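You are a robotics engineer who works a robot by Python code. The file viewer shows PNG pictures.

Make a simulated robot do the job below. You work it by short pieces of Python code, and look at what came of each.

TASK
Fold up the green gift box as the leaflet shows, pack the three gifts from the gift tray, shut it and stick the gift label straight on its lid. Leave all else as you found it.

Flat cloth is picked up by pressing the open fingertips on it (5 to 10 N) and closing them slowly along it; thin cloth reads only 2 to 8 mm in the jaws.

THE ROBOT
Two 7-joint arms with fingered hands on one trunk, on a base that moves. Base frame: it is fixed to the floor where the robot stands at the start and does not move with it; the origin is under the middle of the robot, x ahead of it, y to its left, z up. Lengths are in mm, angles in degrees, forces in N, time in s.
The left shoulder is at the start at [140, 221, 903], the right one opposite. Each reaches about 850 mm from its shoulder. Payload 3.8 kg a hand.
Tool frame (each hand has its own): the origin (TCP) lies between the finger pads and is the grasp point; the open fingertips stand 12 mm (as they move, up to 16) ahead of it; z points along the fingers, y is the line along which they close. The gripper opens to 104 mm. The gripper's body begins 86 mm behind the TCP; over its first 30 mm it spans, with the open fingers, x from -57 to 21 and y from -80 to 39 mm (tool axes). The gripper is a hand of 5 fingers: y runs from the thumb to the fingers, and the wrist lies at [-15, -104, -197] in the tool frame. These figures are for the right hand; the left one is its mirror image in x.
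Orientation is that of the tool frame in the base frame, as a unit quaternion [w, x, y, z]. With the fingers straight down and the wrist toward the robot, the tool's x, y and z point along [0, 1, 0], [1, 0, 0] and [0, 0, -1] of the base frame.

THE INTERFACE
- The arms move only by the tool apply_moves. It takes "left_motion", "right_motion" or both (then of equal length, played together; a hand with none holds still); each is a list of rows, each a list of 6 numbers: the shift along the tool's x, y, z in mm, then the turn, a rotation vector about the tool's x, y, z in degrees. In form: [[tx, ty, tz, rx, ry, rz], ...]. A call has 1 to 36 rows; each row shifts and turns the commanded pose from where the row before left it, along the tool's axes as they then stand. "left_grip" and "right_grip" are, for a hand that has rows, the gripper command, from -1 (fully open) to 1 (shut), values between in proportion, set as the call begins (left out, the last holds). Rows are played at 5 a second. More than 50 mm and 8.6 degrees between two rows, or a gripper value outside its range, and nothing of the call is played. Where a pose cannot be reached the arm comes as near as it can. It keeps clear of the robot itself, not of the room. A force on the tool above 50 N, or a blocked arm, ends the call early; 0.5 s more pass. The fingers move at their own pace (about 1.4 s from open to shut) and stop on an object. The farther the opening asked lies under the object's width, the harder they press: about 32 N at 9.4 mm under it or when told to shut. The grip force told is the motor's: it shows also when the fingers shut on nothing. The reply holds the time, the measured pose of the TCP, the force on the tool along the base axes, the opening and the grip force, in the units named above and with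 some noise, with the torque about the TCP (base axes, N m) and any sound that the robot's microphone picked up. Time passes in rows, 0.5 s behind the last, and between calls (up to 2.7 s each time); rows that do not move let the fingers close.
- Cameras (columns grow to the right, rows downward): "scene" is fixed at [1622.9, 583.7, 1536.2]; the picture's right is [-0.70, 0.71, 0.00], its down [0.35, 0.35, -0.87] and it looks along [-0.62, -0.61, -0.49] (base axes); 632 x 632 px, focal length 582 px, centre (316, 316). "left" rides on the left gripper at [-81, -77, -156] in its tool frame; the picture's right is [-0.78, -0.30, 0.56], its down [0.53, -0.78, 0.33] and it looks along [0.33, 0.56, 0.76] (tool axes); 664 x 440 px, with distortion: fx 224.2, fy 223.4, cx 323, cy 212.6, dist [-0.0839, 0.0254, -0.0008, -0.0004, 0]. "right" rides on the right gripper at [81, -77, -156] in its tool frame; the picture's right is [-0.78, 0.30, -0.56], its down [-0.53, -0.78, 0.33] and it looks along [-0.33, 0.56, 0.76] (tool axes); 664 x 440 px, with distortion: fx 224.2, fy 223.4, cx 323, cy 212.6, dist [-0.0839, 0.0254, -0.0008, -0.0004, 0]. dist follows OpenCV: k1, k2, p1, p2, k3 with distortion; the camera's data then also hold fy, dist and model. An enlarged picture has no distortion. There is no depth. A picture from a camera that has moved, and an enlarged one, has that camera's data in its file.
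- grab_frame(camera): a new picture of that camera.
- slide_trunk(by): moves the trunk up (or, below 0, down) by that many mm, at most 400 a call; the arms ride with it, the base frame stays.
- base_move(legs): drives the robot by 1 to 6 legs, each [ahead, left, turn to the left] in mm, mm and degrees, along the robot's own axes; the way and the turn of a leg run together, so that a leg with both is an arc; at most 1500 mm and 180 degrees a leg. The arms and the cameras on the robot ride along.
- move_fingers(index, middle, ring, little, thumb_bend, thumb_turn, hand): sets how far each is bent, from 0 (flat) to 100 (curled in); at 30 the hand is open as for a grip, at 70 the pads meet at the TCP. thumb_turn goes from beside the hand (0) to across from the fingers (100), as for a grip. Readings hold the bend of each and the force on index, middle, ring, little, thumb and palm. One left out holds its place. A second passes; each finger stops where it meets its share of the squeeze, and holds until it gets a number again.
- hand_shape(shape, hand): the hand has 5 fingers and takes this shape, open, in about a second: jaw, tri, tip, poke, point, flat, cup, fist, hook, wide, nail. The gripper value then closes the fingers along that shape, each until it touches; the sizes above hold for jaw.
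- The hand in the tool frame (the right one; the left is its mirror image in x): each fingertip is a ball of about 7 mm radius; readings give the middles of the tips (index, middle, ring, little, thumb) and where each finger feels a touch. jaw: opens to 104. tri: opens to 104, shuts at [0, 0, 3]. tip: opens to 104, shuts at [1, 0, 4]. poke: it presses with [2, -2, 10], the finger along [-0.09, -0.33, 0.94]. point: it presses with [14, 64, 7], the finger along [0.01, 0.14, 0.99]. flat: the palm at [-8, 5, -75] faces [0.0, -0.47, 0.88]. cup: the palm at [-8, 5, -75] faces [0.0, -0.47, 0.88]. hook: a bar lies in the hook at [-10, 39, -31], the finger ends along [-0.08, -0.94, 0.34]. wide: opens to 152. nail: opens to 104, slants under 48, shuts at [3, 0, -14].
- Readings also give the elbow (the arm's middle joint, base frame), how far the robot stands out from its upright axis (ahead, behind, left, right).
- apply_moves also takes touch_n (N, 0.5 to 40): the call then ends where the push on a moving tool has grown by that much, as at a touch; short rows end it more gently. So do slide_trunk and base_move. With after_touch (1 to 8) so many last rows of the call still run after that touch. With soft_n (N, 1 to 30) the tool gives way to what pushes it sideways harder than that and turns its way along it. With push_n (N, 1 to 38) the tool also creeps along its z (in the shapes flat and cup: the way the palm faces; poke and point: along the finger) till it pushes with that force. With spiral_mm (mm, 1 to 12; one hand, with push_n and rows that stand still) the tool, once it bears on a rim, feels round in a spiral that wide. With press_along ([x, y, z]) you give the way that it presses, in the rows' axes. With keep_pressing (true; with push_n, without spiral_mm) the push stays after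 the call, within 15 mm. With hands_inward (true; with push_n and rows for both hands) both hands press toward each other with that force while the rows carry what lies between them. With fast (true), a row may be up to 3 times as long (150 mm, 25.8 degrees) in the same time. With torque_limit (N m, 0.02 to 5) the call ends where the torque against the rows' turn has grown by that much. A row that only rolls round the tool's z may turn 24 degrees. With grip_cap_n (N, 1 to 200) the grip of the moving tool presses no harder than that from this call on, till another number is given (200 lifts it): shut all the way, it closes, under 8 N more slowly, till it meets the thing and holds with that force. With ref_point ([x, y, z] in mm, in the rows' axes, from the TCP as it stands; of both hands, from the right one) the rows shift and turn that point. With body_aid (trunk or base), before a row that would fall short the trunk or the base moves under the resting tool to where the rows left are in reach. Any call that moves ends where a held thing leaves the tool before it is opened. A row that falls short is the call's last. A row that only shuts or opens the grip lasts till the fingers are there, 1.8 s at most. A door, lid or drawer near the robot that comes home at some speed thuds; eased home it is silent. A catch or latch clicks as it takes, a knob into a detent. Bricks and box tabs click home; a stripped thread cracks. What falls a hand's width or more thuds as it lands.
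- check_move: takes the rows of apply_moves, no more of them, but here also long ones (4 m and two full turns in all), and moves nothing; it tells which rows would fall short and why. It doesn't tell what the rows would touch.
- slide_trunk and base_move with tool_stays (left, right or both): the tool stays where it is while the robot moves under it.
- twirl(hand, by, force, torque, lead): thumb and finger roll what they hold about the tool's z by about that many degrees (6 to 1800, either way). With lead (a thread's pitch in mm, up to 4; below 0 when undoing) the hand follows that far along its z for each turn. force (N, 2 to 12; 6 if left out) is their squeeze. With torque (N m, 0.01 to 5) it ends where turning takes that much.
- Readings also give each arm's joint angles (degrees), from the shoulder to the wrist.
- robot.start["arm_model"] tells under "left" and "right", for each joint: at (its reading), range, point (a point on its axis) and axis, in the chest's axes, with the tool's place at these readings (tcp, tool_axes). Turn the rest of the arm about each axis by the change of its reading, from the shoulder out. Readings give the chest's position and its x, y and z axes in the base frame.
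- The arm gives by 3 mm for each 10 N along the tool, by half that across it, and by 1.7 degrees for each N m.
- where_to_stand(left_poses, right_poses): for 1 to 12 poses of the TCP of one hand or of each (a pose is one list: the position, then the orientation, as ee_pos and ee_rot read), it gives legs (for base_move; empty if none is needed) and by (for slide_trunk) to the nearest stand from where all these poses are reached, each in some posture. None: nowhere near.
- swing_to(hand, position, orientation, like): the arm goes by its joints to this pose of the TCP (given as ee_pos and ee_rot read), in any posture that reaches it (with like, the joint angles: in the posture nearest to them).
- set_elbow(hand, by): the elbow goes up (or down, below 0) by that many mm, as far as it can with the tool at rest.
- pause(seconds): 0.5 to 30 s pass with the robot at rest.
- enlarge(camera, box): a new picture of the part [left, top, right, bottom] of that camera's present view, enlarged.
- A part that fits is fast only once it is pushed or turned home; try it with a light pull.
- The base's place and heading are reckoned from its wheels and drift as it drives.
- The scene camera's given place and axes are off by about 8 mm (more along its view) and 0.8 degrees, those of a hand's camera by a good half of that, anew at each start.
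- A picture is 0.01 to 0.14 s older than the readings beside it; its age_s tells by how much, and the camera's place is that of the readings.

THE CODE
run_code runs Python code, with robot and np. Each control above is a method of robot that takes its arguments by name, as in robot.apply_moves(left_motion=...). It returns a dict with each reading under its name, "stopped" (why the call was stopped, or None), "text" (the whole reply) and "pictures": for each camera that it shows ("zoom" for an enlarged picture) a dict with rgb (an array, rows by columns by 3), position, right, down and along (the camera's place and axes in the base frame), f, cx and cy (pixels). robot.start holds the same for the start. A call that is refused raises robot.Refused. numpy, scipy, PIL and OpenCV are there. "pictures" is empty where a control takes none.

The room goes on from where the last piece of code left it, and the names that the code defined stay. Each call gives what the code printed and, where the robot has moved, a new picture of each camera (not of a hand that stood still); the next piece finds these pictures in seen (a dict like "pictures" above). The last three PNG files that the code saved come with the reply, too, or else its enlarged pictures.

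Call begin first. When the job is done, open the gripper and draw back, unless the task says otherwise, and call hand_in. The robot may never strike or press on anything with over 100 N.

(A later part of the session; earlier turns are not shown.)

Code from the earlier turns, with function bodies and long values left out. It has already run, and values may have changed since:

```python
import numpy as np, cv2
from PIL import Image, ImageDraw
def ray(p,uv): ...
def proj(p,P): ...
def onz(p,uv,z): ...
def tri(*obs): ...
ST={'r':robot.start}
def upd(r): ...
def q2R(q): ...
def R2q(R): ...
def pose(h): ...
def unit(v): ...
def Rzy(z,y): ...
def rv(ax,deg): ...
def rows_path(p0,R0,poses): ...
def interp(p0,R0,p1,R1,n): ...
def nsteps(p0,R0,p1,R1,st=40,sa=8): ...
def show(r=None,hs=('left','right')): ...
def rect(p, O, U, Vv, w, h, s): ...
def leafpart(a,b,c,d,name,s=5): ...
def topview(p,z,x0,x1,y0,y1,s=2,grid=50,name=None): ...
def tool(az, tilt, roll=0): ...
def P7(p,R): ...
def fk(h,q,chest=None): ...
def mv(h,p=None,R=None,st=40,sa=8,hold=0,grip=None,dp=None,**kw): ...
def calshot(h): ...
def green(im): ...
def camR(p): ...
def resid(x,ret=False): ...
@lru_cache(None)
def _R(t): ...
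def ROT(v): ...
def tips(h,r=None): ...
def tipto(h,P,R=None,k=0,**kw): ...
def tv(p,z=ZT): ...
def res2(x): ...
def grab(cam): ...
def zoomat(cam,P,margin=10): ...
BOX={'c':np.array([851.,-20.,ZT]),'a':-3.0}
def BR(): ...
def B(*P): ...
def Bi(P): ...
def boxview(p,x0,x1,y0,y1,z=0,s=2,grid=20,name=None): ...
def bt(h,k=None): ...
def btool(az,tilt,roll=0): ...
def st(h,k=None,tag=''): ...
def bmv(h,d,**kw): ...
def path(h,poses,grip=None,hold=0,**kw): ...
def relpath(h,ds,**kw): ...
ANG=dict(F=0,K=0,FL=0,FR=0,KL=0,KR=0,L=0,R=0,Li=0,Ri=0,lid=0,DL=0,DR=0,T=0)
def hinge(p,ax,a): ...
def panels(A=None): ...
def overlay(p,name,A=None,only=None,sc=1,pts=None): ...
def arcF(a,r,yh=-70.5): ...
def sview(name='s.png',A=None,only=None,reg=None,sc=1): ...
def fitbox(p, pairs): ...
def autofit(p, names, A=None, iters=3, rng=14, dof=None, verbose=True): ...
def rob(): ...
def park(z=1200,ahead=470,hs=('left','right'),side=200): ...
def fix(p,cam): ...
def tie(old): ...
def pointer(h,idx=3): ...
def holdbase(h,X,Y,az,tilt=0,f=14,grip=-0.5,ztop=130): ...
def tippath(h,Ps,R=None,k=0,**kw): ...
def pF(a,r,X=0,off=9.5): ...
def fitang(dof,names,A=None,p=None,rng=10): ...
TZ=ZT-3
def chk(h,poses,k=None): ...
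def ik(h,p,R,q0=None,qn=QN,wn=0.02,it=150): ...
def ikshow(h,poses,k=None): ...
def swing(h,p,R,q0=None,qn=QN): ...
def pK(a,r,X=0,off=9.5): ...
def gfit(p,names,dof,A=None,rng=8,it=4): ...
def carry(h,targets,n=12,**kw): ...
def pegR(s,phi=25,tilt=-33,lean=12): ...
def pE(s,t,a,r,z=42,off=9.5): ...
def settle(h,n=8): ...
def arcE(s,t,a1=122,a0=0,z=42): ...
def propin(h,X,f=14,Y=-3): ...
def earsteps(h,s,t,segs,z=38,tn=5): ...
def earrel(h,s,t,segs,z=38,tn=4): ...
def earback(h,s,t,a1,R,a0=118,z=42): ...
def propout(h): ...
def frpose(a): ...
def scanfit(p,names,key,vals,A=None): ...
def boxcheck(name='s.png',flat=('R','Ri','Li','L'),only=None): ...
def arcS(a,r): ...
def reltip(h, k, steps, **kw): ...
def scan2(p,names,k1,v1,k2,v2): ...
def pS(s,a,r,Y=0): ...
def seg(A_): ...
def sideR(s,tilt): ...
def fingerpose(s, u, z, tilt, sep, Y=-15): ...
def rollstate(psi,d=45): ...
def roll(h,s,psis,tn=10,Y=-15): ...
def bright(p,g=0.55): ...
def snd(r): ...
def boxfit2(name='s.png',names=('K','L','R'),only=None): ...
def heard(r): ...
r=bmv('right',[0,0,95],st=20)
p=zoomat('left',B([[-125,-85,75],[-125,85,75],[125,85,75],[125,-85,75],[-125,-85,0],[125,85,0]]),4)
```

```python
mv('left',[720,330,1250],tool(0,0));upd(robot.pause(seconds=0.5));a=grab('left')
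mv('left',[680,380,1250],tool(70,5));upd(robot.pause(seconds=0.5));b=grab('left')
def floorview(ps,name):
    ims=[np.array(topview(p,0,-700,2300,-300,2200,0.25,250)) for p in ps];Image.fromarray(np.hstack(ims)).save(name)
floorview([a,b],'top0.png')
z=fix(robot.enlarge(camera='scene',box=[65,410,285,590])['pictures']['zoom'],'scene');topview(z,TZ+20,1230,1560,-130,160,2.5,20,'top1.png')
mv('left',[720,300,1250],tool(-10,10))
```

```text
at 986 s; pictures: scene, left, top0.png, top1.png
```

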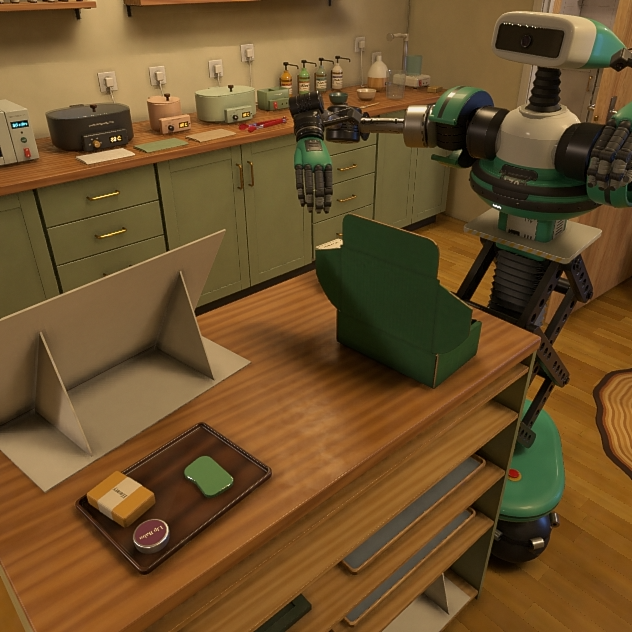

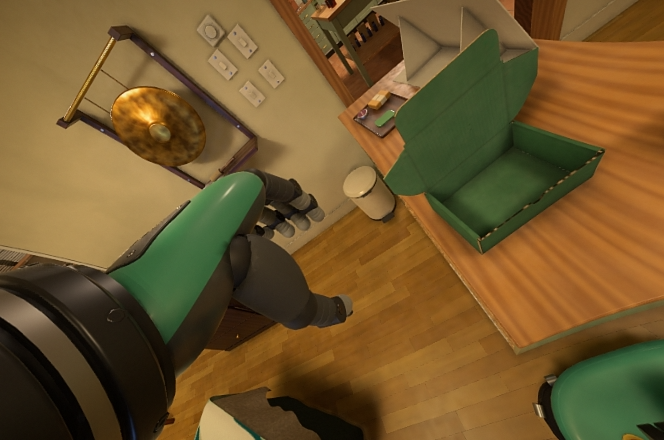

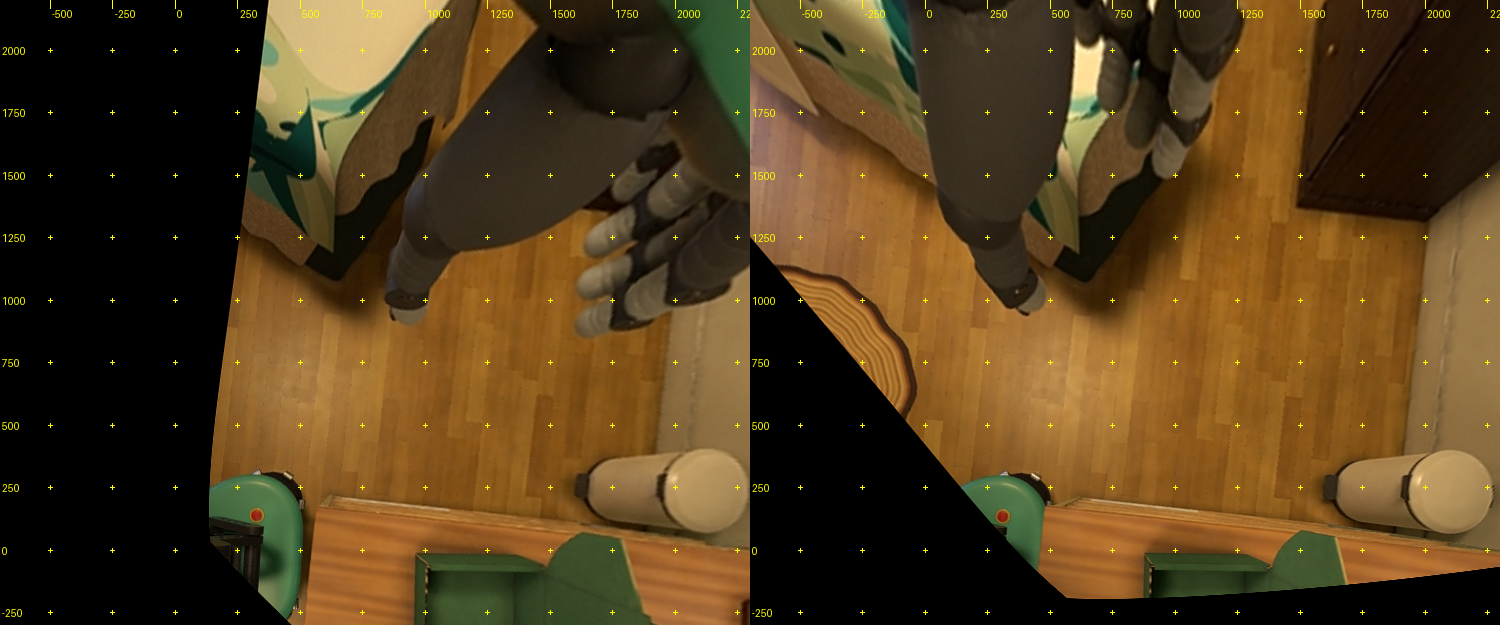

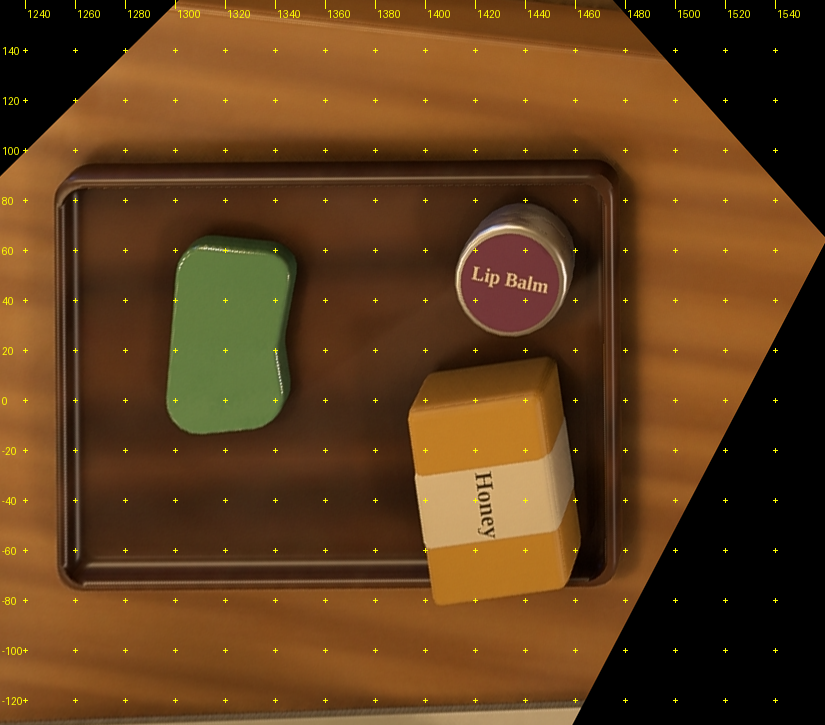

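```python
z=boxfit2(None,names=('K','L'));SCBOX=(BOX['c'].copy(),BOX['a'])
mv('right',[720,-190,1230],tool(10,15))
r=upd(robot.slide_trunk(by=130));print(r['left_elbow'],r['right_elbow'],r['left_ee_pos'],r['right_ee_pos'],r['stands out'],r['left_joint angles'])
r=upd(robot.base_move(legs=[[-35,0,0],[-20,600,0]]));print(r['robot x, y, heading'],r['stopped'],r['left_elbow'],r['right_elbow'])
```

```text
fit [837.4  34.8 -91.1] n 104 med 0.5
lid -1.5 K 89
[415.1, 520.0, 1342.0] [452.2, -442.9, 1302.5] [719.3, 300.2, 1379.3] [719.9, -188.3, 1358.8] [493.0, 346.0, 575.0, 536.0] [93.5, 79.3, -47.5, 119.0, 86.6, -90.0, 32.3]
[275.9, 621.0, -3.6] None [398.8, 1119.8, 1340.7] [432.8, 154.4, 1302.7]
at 996 s; pictures: scene, right, left, 830_zoom.png
```

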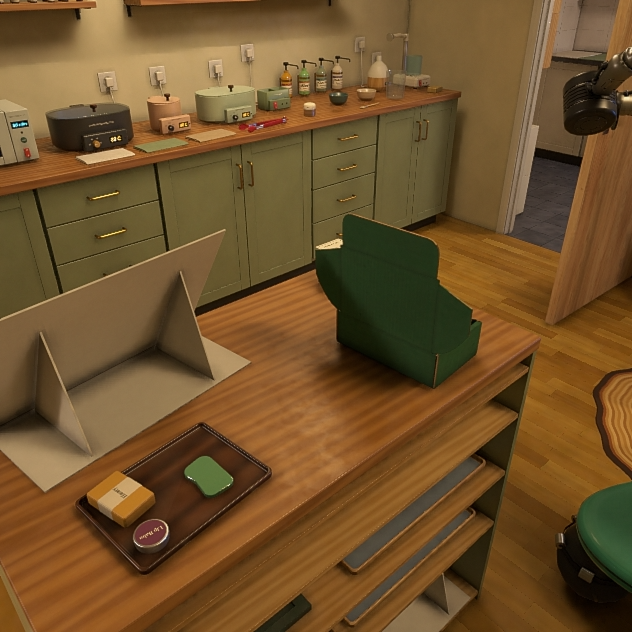

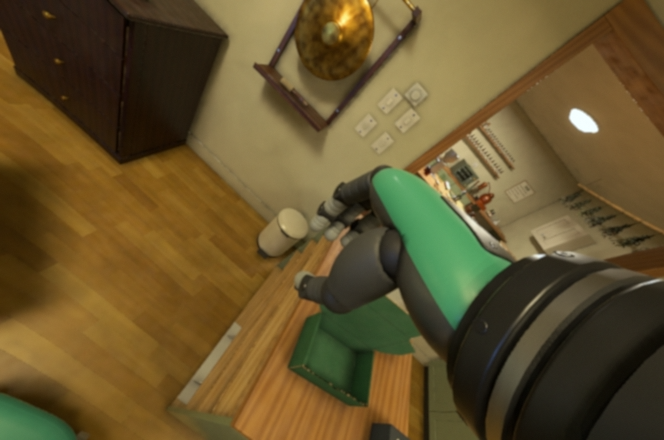

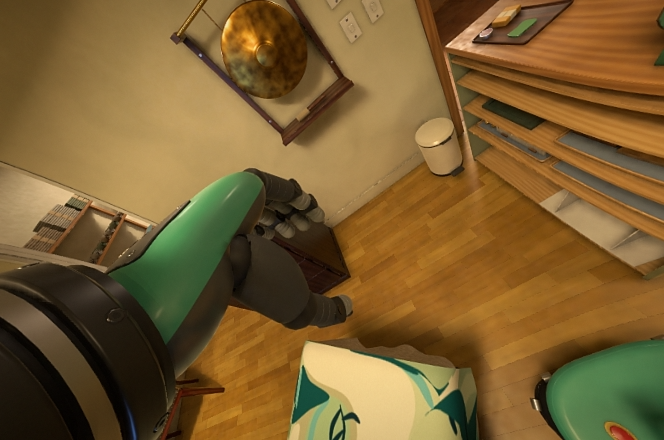

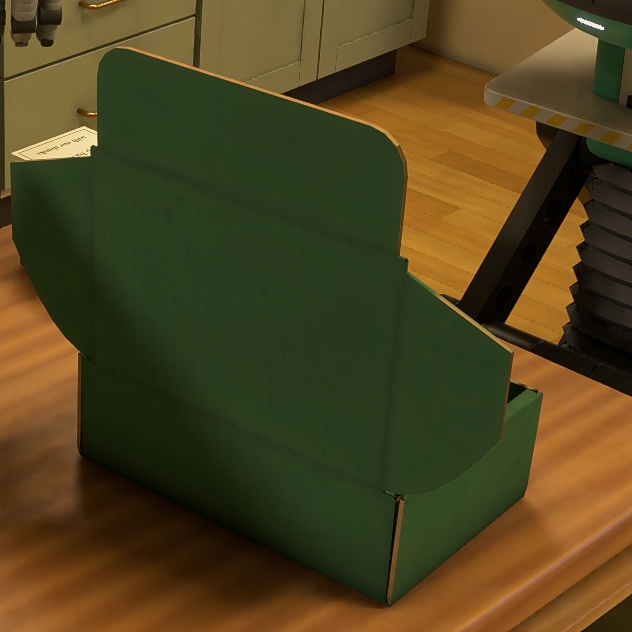

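```python
r=upd(robot.base_move(legs=[[660,10,0],[0,0,-92]]));print(r['robot x, y, heading'],r['stopped'])
if not r['stopped']:
    r=upd(robot.base_move(legs=[[70,0,0]]));print(r['robot x, y, heading'],r['stopped'])
show()
pl=grab('left');pr=grab('right')
overlay(pr,'r.png',None,['K','F','L','R','base'],sc=1.4)
```

```text
[943.9, 592.9, -93.8] None
[934.8, 518.6, -94.1] None
t=1006.1 stopped=None
 left p=[1210.4   98.3 1382.1] z=[-0.03, -0.18, -0.98] y=[-0.18, -0.97, 0.18] F=[-0.2  0.5  0.3] open=67.8 gf=0.0 ff=[0.  0.  0.1 0.1 0.  0. ]
 right p=[ 722.5  100.5 1362.6] z=[0.04, -0.26, -0.96] y=[0.16, -0.95, 0.26] F=[0.  0.1 0.6] open=35.6 gf=0.1 ff=[0.1 0.  0.  0.  0.  0.1]
at 1006 s; pictures: scene, right, left, r.png
```

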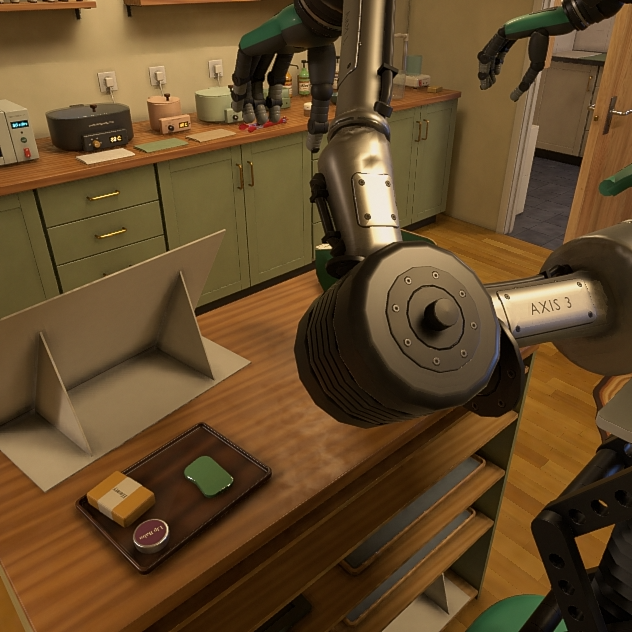

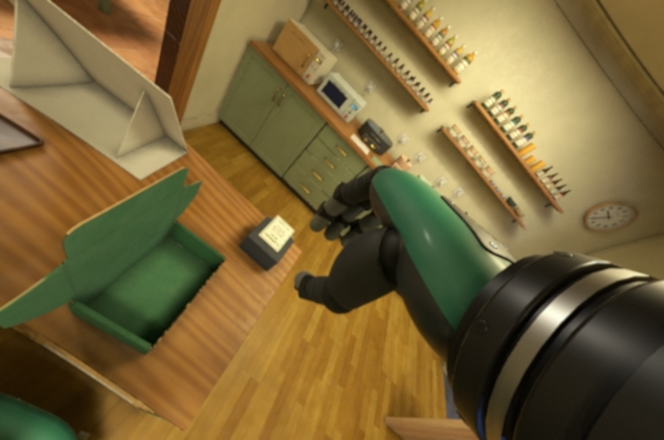

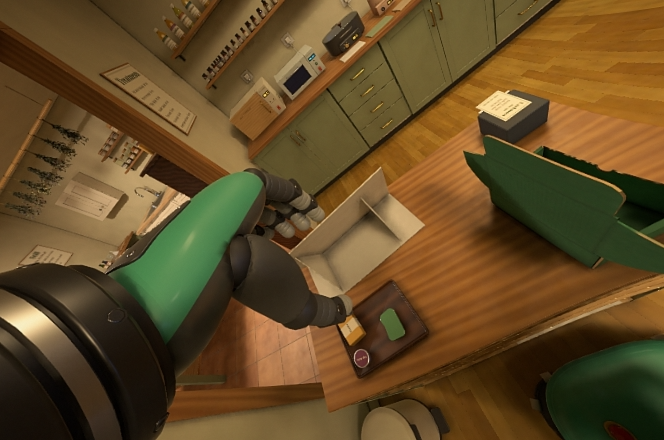

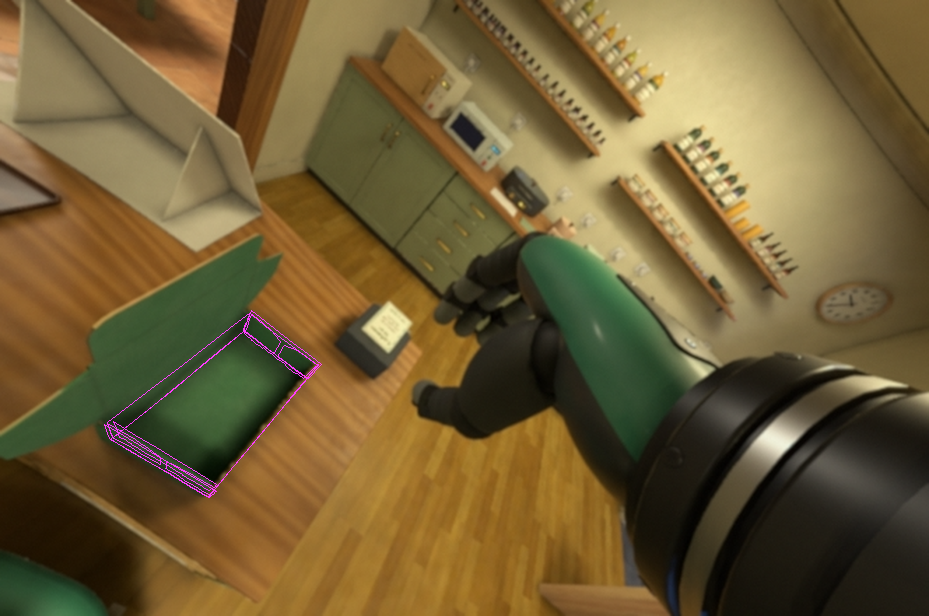

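```python
TR=np.array([[1250,-85,890],[1490,-85,890],[1490,105,890],[1250,105,890]])
mv('left',[1430,30,1080],tool(-90,-15),grip=-1);upd(robot.pause(seconds=0.7));print(ST['r']['left_joint angles'],ST['r']['left_elbow'])
T1=zoomat('left',TR,0)
mv('left',[1470,90,1000],tool(-100,10));upd(robot.pause(seconds=0.7))
T2=zoomat('left',TR,0)
print(T1['position'],T2['position'])
Image.fromarray(np.hstack([np.array(topview(T,TZ+20,1240,1500,-100,120,2.6,20)) for T in (T1,T2)])).save('top1.png')
```

```text
[65.2, 82.3, -64.9, 82.7, 85.5, -67.7, 3.7] [1436.2, 405.7, 1305.5]
[1349.6   58.6 1241.7] [1408.   199.3 1134. ]
at 1011 s; pictures: scene, right, left, top1.png
```

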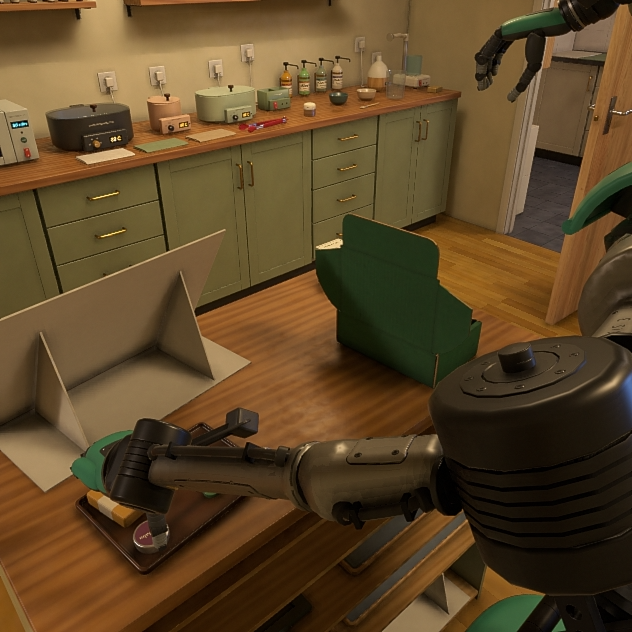

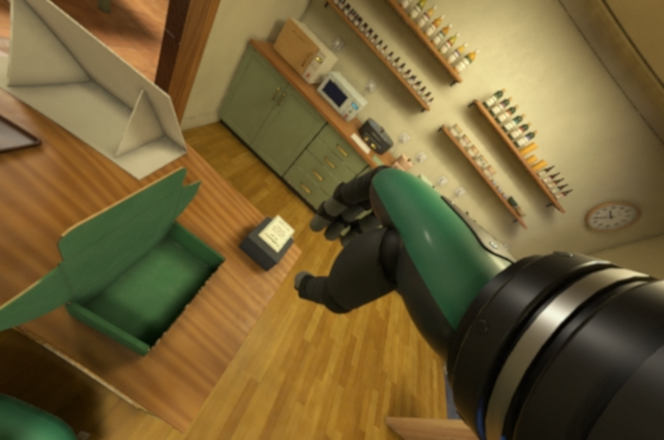

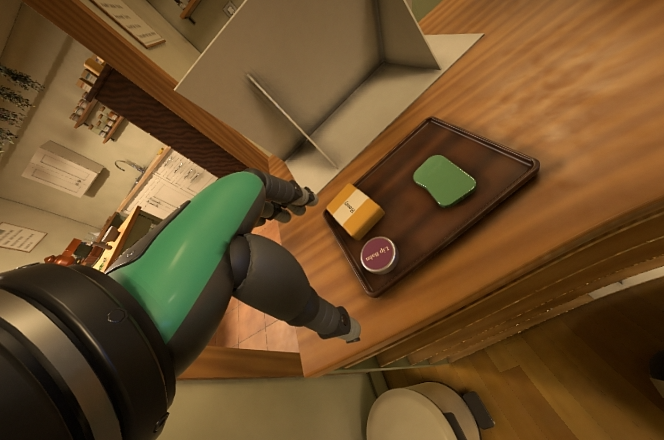

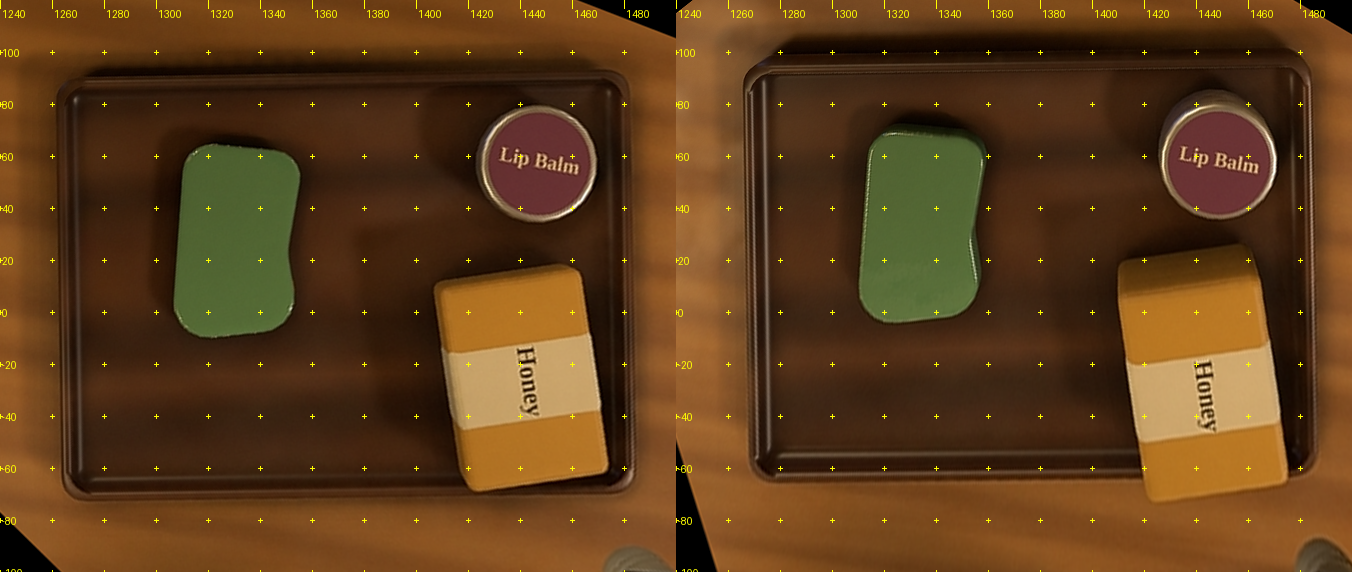

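```python
print(ST['r']['left_joint angles'],ST['r']['left_elbow'])
r=upd(robot.set_elbow(hand='left',by=-70));print(r['left_joint angles'],r['left_elbow'])
upd(robot.hand_shape(shape='tri',hand='left'));mv('left',grip=-0.08,hold=8);settle('left')
def leaned(R,deg): return R@rv([0,1,0],deg)
Rb=leaned(tool(-135,0),15)
print('top leans to',-Rb[:,2],' tool x',Rb[:,0])
BALM=np.array([1447.5,57.5,893.])
mv('left',BALM+[0,0,60]-Rb@np.array([0,0,3.5]),Rb);mv('left',BALM+[0,0,22]-Rb@np.array([0,0,3.5]),Rb,st=10);upd(robot.pause(seconds=0.5))
print(tips('left'),ST['r']['left_opening'],ST['r']['left_joint angles'])
p=zoomat('left',BALM+np.array([[-60,-60,0],[60,60,0],[-60,60,0],[60,-60,0],[0,0,50]]),0)
I=Image.fromarray(p['rgb']);d=ImageDraw.Draw(I)
c=proj(p,[[1447.5+22*np.cos(a),57.5+22*np.sin(a),899.5] for a in np.linspace(0,6.3,40)]);d.line([tuple(a) for a in c],fill=(0,255,255))
for t in tips('left')[[0,1,4]]:
    u,v=proj(p,[t[0],t[1],893])[0];d.ellipse([u-3,v-3,u+3,v+3],outline=(255,0,255))
I.save('l.png')
```

```text
[65.8, 103.2, -94.2, 94.6, 131.7, -18.9, -47.3] [1448.6, 506.5, 1333.6]
[113.6, 109.1, -128.3, 94.9, 105.0, -30.5, -32.3] [1446.5, 529.8, 1268.8]
left [[-8.2, 36.2, 4.7], [9.1, 36.6, 4.4], [25.1, -7.1, -54.4], [36.7, -7.3, -61.7], [-0.4, -36.0, 3.2]] [48.0, 48.0, 95.0, 96.0, 49.0, 100.0]
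top leans to [-0.2  0.2  1. ]  tool x [ 0.7 -0.7  0.3]
[[1418.7   37.2  913.3]
 [1430.1   25.2  918.2]
 [1461.2   55.9  979.1]
 [1467.9   49.5  989.2]
 [1475.    83.   916.8]] 56.6 [98.1, 84.2, -135.6, 78.1, 149.4, -26.3, -95.9]
at 1021 s; pictures: scene, left, l.png
```

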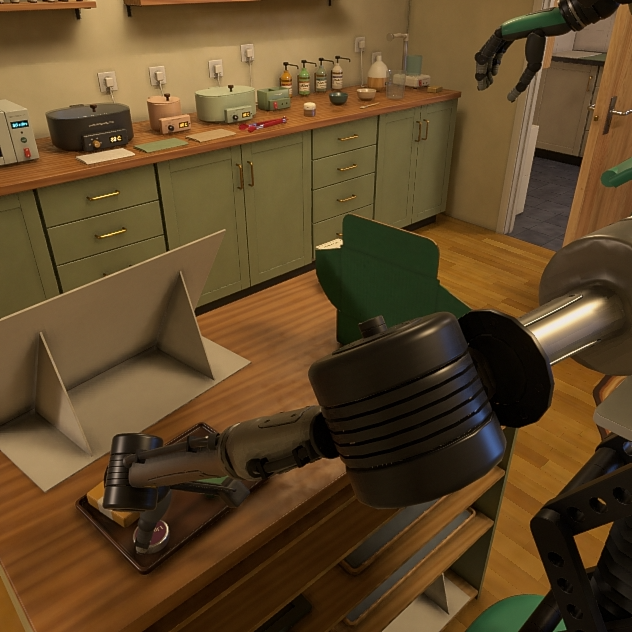

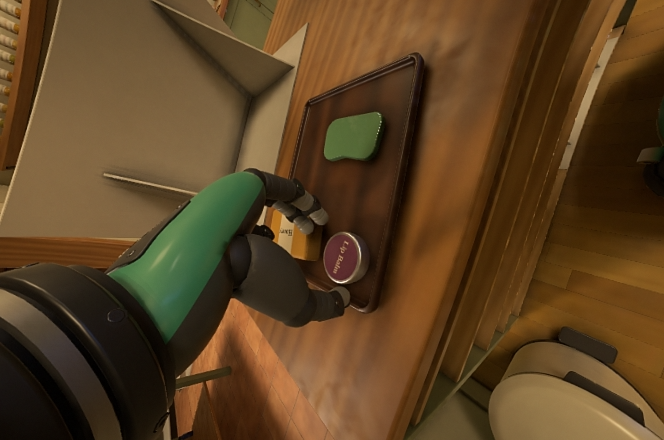

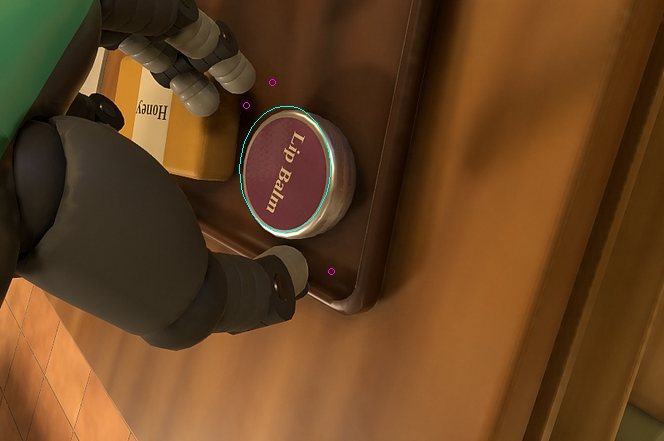

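```python
Rb=leaned(tool(-141,0),15)
mv('left',BALM+[0,0,20]-Rb@np.array([0,0,3.5]),Rb,grip=0.0,hold=3)
T=tips('left');mid=(T[4]+(T[0]+T[1])/2)/2;print(T[[0,1,4]],mid)
r=mv('left',dp=np.array([1447,57.5,894.5])-mid,st=3,touch_n=2.5);print(r['stopped'],tips('left')[[0,1,4]],r['left_finger forces'])
r=mv('left',grip=1,hold=8,grip_cap_n=8);print(r['left_opening'],r['left_finger_force'],r['left_finger forces'],r['left_ft_force'])
r=mv('left',dp=[0,0,40],st=6);print(r['stopped'],r['left_opening'],r['left_finger forces'])
p=zoomat('left',pose('left')[0]+np.array([[-60,-60,0],[60,60,0],[-60,60,0],[60,-60,0],[0,0,50],[0,0,-50]]),0)
```

```text
[[1417.5   42.6  908.7]
 [1426.5   29.9  912.8]
 [1473.8   78.8  911.7]] [1447.9   57.5  911.2]
None [[1415.8   43.9  894.5]
 [1424.9   31.2  898.5]
 [1472.5   80.3  897.6]] [0.0, 0.0, 0.0, 0.1, 0.0, 0.0]
38.1 5.5 [2.6, 3.1, 0.1, 0.0, 5.4, 0.0] [-0.3, 0.2, 0.7]
None 38.6 [2.8, 2.9, 0.0, 0.1, 5.5, 0.1]
at 1028 s; pictures: scene, left, 864_zoom.png
```

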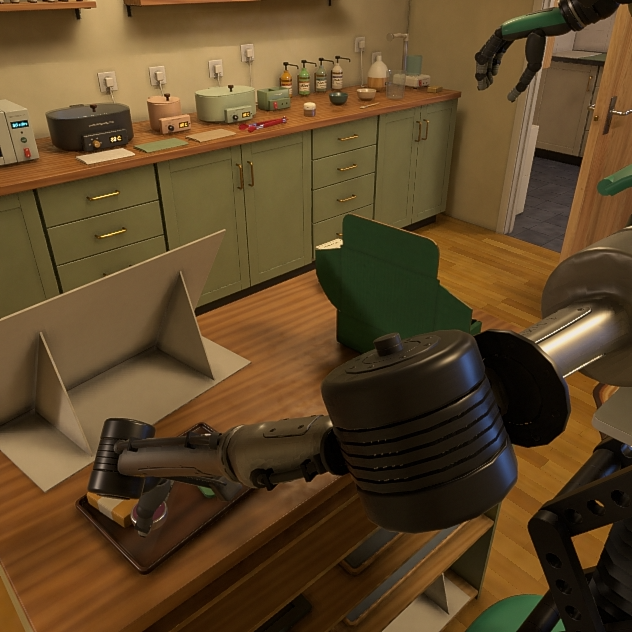

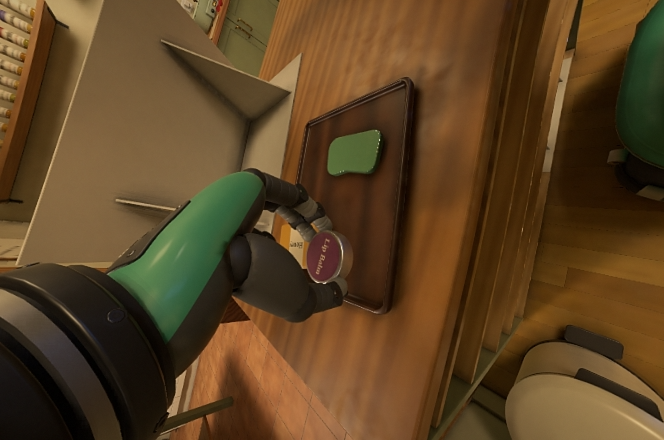

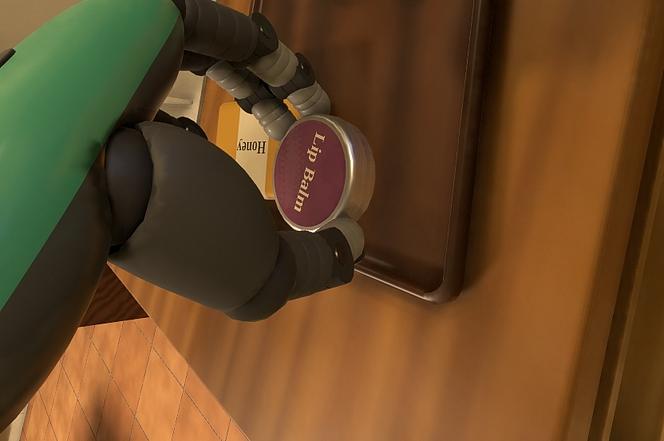

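```python
def chkw(h,poses):
    p0,R0=pose(h);t=robot.check_move(**{h+'_motion':rows_path(p0,R0,poses)})['text'].split('\n')[0];print(t);return t.startswith('every')
Rc=leaned(tool(-88,10),15)
if chkw('left',[(np.array([1400,40,1050.]),leaned(tool(-115,5),15)),(np.array([1220,0,1240.]),Rc)]):
    path('left',interp(*pose('left'),np.array([1400,40,1050.]),leaned(tool(-115,5),15),8)+interp(np.array([1400,40,1050.]),leaned(tool(-115,5),15),np.array([1220,0,1240.]),Rc,12))
r=ST['r'];print(r['left_joint angles'],r['left_elbow'],r['left_finger forces'],r['right_elbow'],r['right_ee_pos'])
```

```text
every row is in reach
[114.5, 71.3, -98.3, 118.4, 57.4, -80.6, 49.9] [1416.3, 359.4, 1358.3] [2.7, 2.9, 0.0, 0.0, 5.2, 0.0] [469.6, 360.8, 1297.1] [722.9, 94.7, 1359.6]
at 1033 s; pictures: scene, left
```

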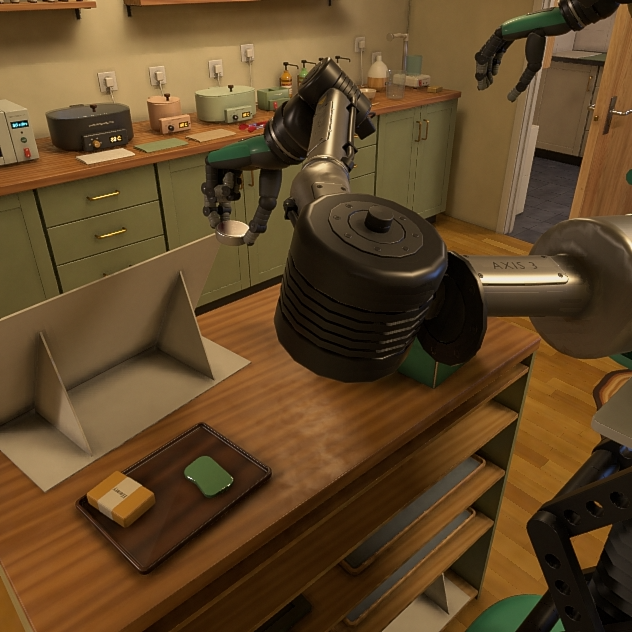

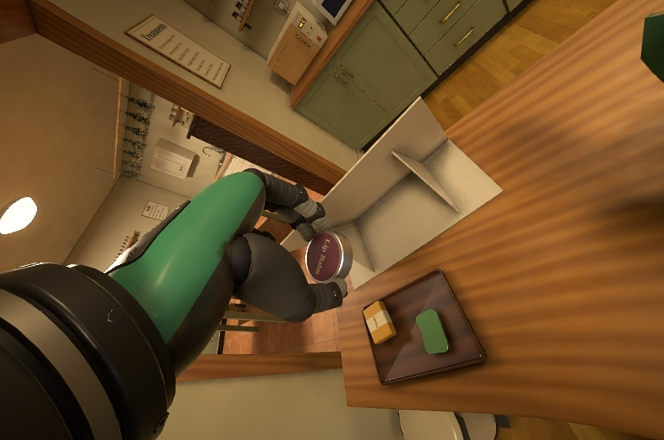

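```python
r=upd(robot.base_move(legs=[[-10,-410,0]]));print(r['robot x, y, heading'],r['stopped'],r['left_ee_pos'],r['left_finger forces'])
Rc=leaned(btool(0,0),15)
mv('left',B(-10,-15,230),Rc,st=25);upd(robot.pause(seconds=0.5));print(ST['r']['left_joint angles'],ST['r']['left_elbow'])
def handfit(cam='left',name='l.png',names=('F','L','R'),rng=14):
    p=zoomat(cam,B([[-135,-95,75],[-135,90,75],[135,90,75],[135,-95,75],[-135,-95,0],[135,-95,0]]),4)
    autofit(p,list(names),iters=5,rng=rng)
    if name:overlay(bright(p,0.75),name,None,['K','F','L','R','base'],sc=1.2)
    return p
p=handfit()
```

```text
[533.4, 560.3, -94.5] None [812.5, 37.1, 1241.1] [2.7, 2.9, 0.0, 0.0, 5.3, 0.0]
[99.8, 71.7, -103.7, 115.5, 52.6, -70.3, 50.5] [1009.2, 390.2, 1338.2]
fit [840.5  40.1 -90.2] n 137 med 0.87
at 1039 s; pictures: scene, right, left, l.png
```

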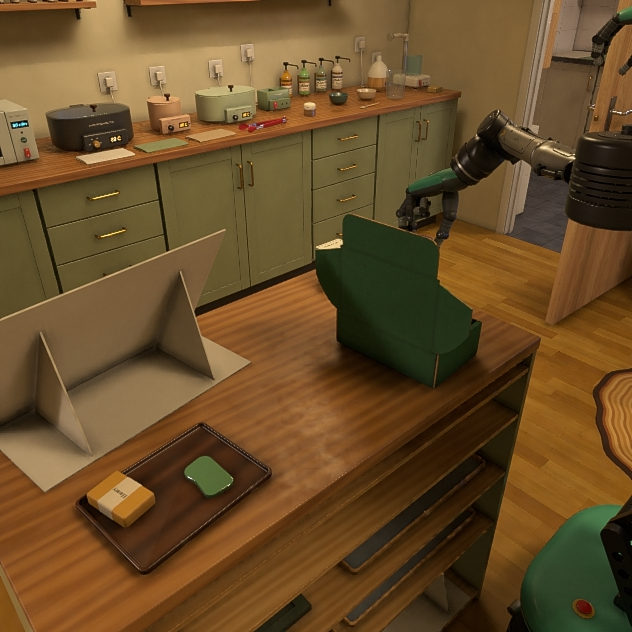

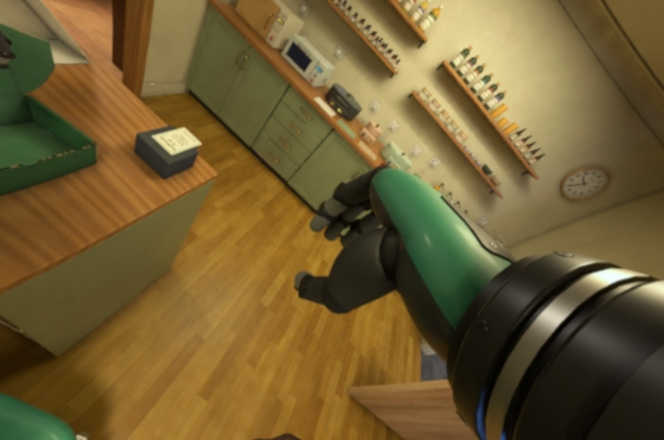

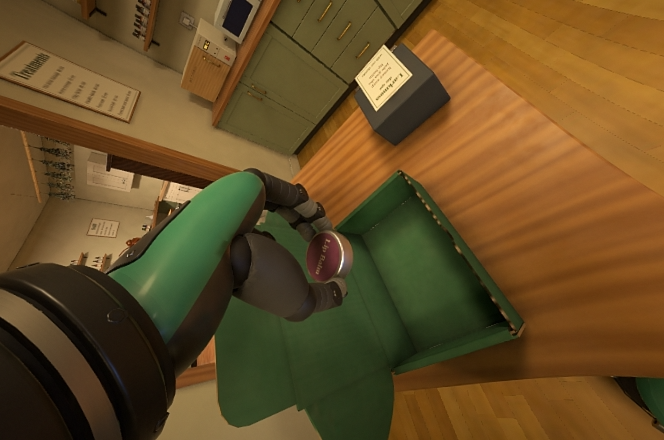

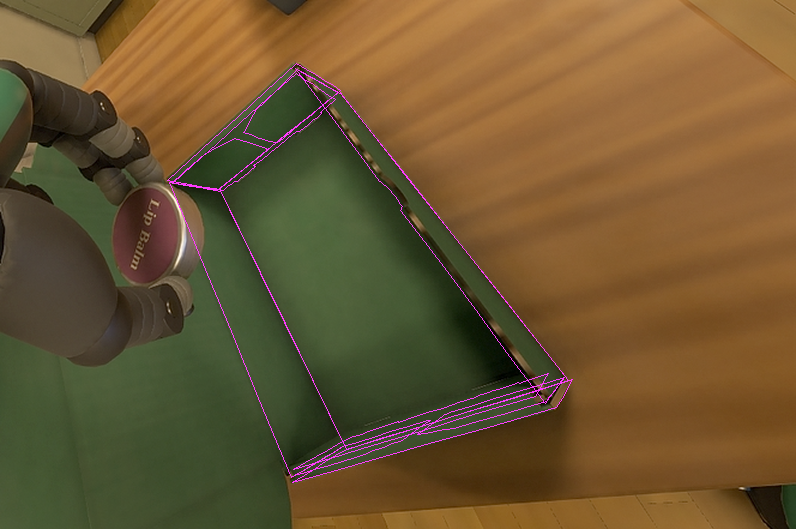

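```python
ANG['F']=88
def midtip(h,idx=(0,1)):
    T=tips(h);return (T[4]+T[list(idx)].mean(0))/2
def midto(h,P,R=None,idx=(0,1),**kw):
    R=pose(h)[1] if R is None else R;t=np.array(ST['r'][h+'_fingertips']);m=(t[4]+t[list(idx)].mean(0))/2
    return mv(h,np.array(P)-R@m,R,**kw)
Rc=leaned(btool(0,0),15)
midto('left',B(35,15,110),Rc,st=20);midto('left',B(35,29,30),st=10,touch_n=4);print(ST['r']['stopped'],Bi(midtip('left')),ST['r']['left_elbow'],ST['r']['left_ft_force'])
r=bmv('left',[0,0,-22],st=2,touch_n=1.8);print(r['stopped'],Bi(midtip('left')),r['left_ft_force'],r['left_finger forces'])
r=mv('left',grip=-0.1,hold=6);print(r['left_opening'],heard(r))
bmv('left',[0,-3,40],st=10);bmv('left',[-10,-25,150],st=25)
```

```text
None [36.4 29.6 30.7] [981.9, 347.8, 1281.4] [-0.4, 1.0, -0.4]
stopped in row 11 (left hand): the force on the tool changed by as much as was asked; the commanded pose now lies on the row's line, as far along as the tool got [36.9 28.6 13. ] [0.2, -0.4, 1.3] [3.4, 3.2, 0.0, 0.1, 6.2, 0.0]
58.6 []
at 1053 s; pictures: scene, left
```

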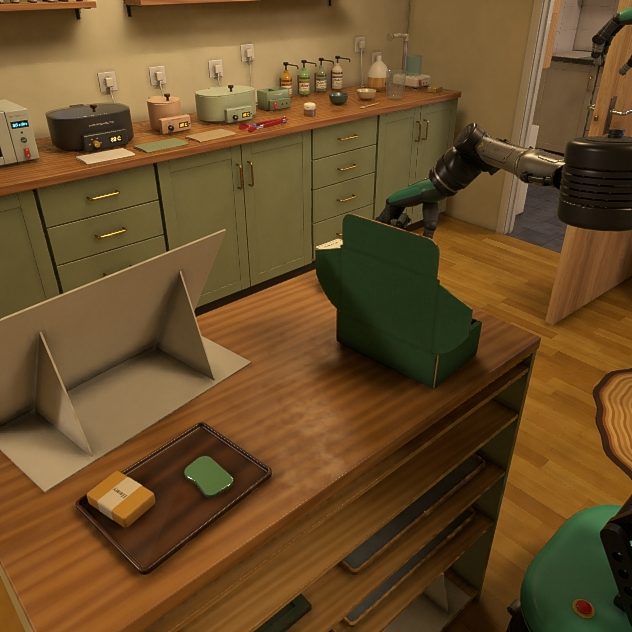

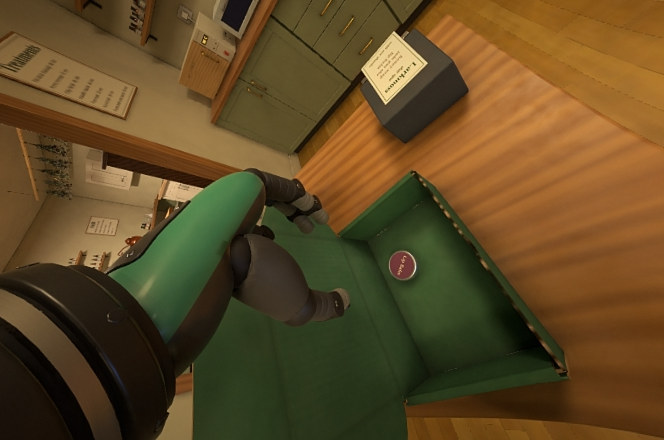

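```python
def totray():
    c,Rr_,hd=rob();mv('left',c+Rr_@np.array([500,300,1240.]),tool(hd+6,10))
    r=upd(robot.base_move(legs=[[10,410,0]]));print(r['robot x, y, heading'],r['stopped'],r['left_joint angles'])
totray()
upd(robot.hand_shape(shape='nail',hand='left'));mv('left',grip=-0.08,hold=8)
mv('left',[1400,30,1060],tool(-85,-10));upd(robot.pause(seconds=0.7));settle('left')
T1=zoomat('left',TR,0);topview(T1,890,1240,1500,-100,120,3,20,'top1.png')
print(ST['r']['left_joint angles'],ST['r']['left_opening'])
chkw('left',[(np.array([1331,27,980.]),tool(-3,0)),(np.array([1331,27,880.]),tool(-3,0))])
```

```text
[949.0, 517.1, -93.9] None [104.6, 76.8, -90.3, 118.7, 63.3, -69.2, 52.0]
left [[-0.1, 35.0, -8.7], [8.9, -3.7, -47.4], [24.6, -6.9, -55.5], [36.6, -9.9, -62.9], [0.6, -36.0, -8.5]] [53.0, 93.0, 95.0, 96.0, 38.0, 100.0]
[91.2, 87.5, -98.1, 96.4, 79.2, -57.1, 22.1] 55.7
every row is in reach
at 1065 s; pictures: scene, right, left, top1.png
```

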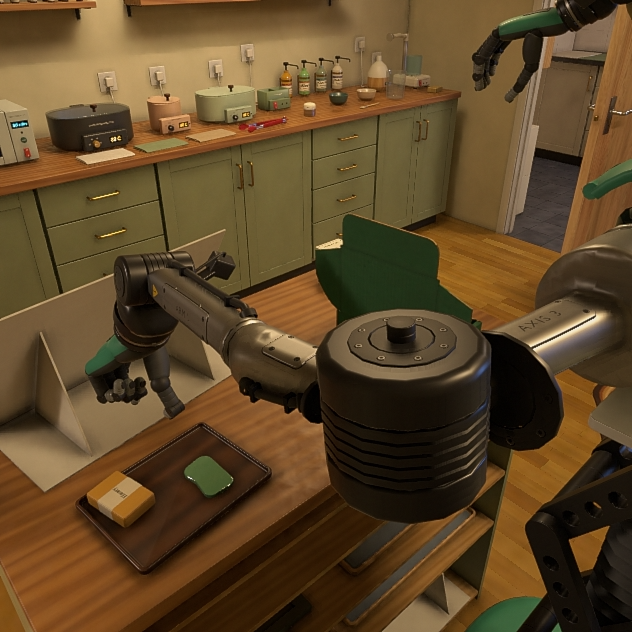

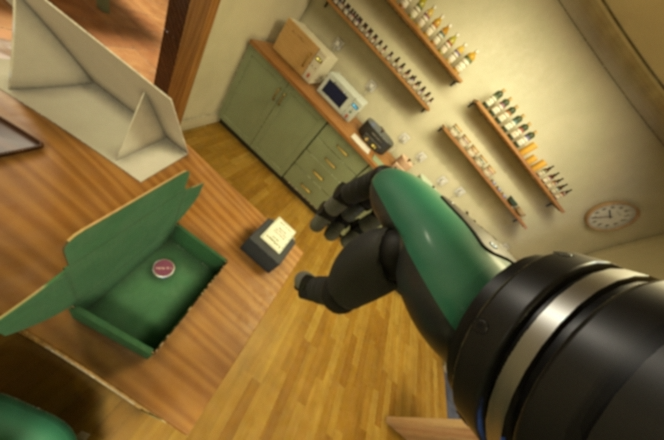

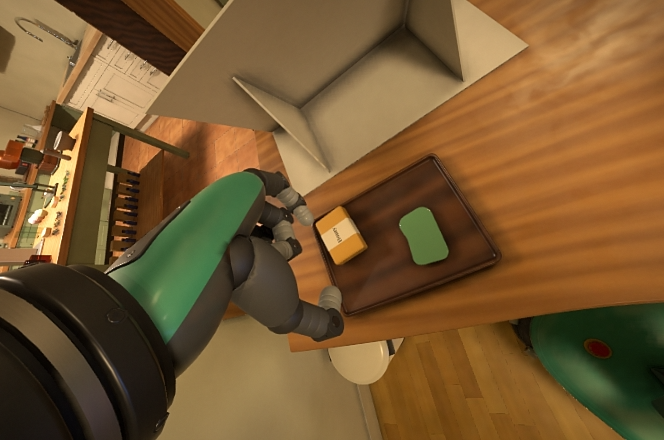

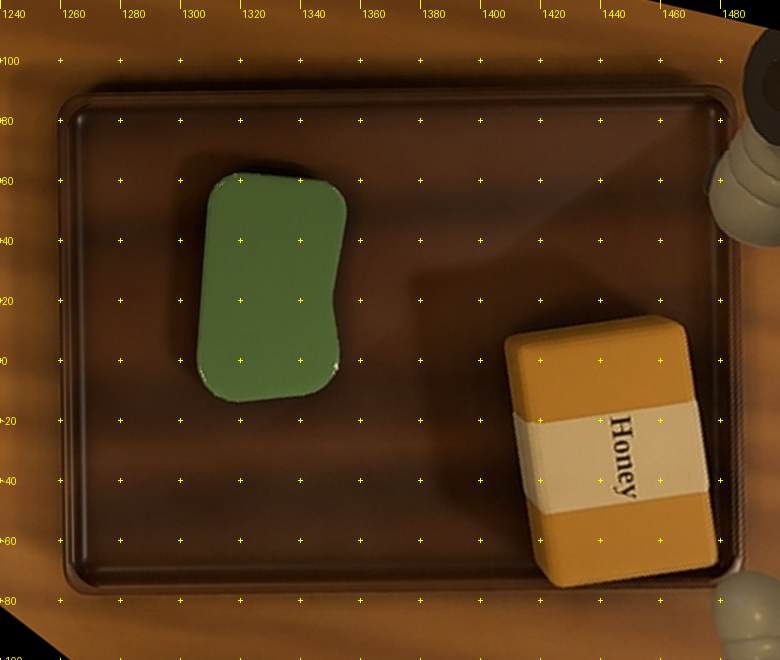

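```python
import inspect
show()
p=grab('left')
from PIL import Image
Image.fromarray(p['rgb']).resize((1328,880)).save('a.png')
```

```text
t=1065.0 stopped=None
 left p=[1400.3   29.2 1059.8] z=[-0.02, 0.17, -0.98] y=[0.09, -0.98, -0.18] F=[-0.5  0.7  0.7] open=55.7 gf=0.0 ff=[0.  0.1 0.1 0.1 0.  0. ]
 right p=[ 730.9   94.8 1359.9] z=[0.04, -0.26, -0.97] y=[0.16, -0.95, 0.26] F=[ 0.7  0.2 -0.8] open=35.6 gf=0.1 ff=[0.1 0.1 0.  0.1 0.  0. ]
at 1065 s; pictures: a.png
```

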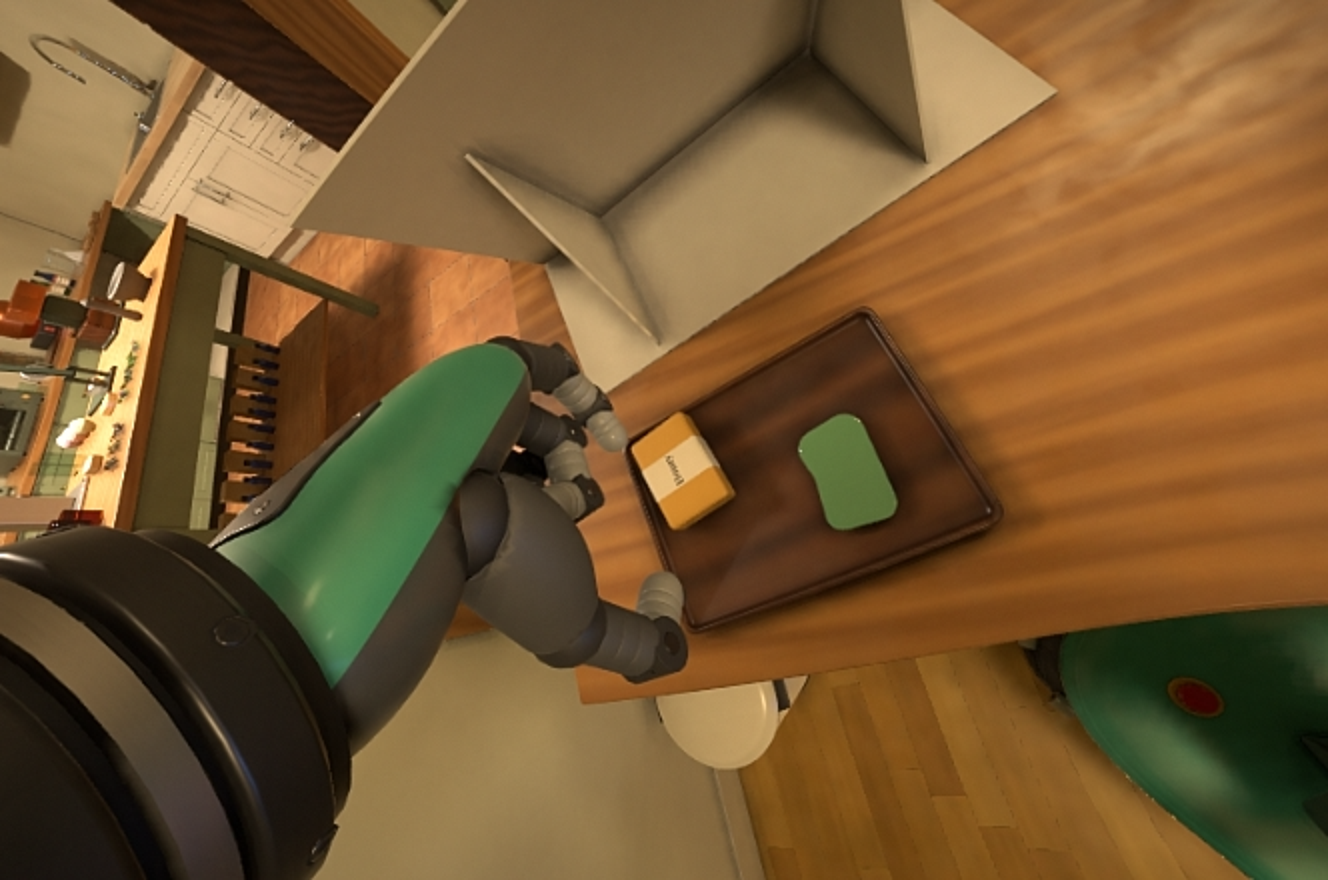

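```python
r=mv('left',np.array([1331,27,980.]),tool(-3,0),hold=2)
show()
print(tips('left'))
p=grab('left')
Image.fromarray(p['rgb']).resize((1328,880)).save('a.png')
topview(p,890,1240,1500,-100,110,s=4,grid=20,name='b.png')
```

```text
t=1067.7 stopped=None
 left p=[1330.5   29.3  979.5] z=[0.0, -0.0, -1.0] y=[1.0, -0.05, 0.0] F=[-0.5 -0.7  0.3] open=55.7 gf=0.0 ff=[0.1 0.1 0.  0.  0.  0.1]
 right p=[ 730.9   94.9 1359.8] z=[0.04, -0.26, -0.97] y=[0.16, -0.95, 0.26] F=[ 0.3 -0.4  0.8] open=35.6 gf=0.0 ff=[0.  0.  0.1 0.  0.  0. ]
[[1365.4   27.4  988.3]
 [1327.2   38.6 1026.9]
 [1324.9   54.5 1034.9]
 [1322.5   66.6 1042.2]
 [1294.6   31.9  987.9]]
at 1068 s; pictures: scene, left, a.png, b.png
```

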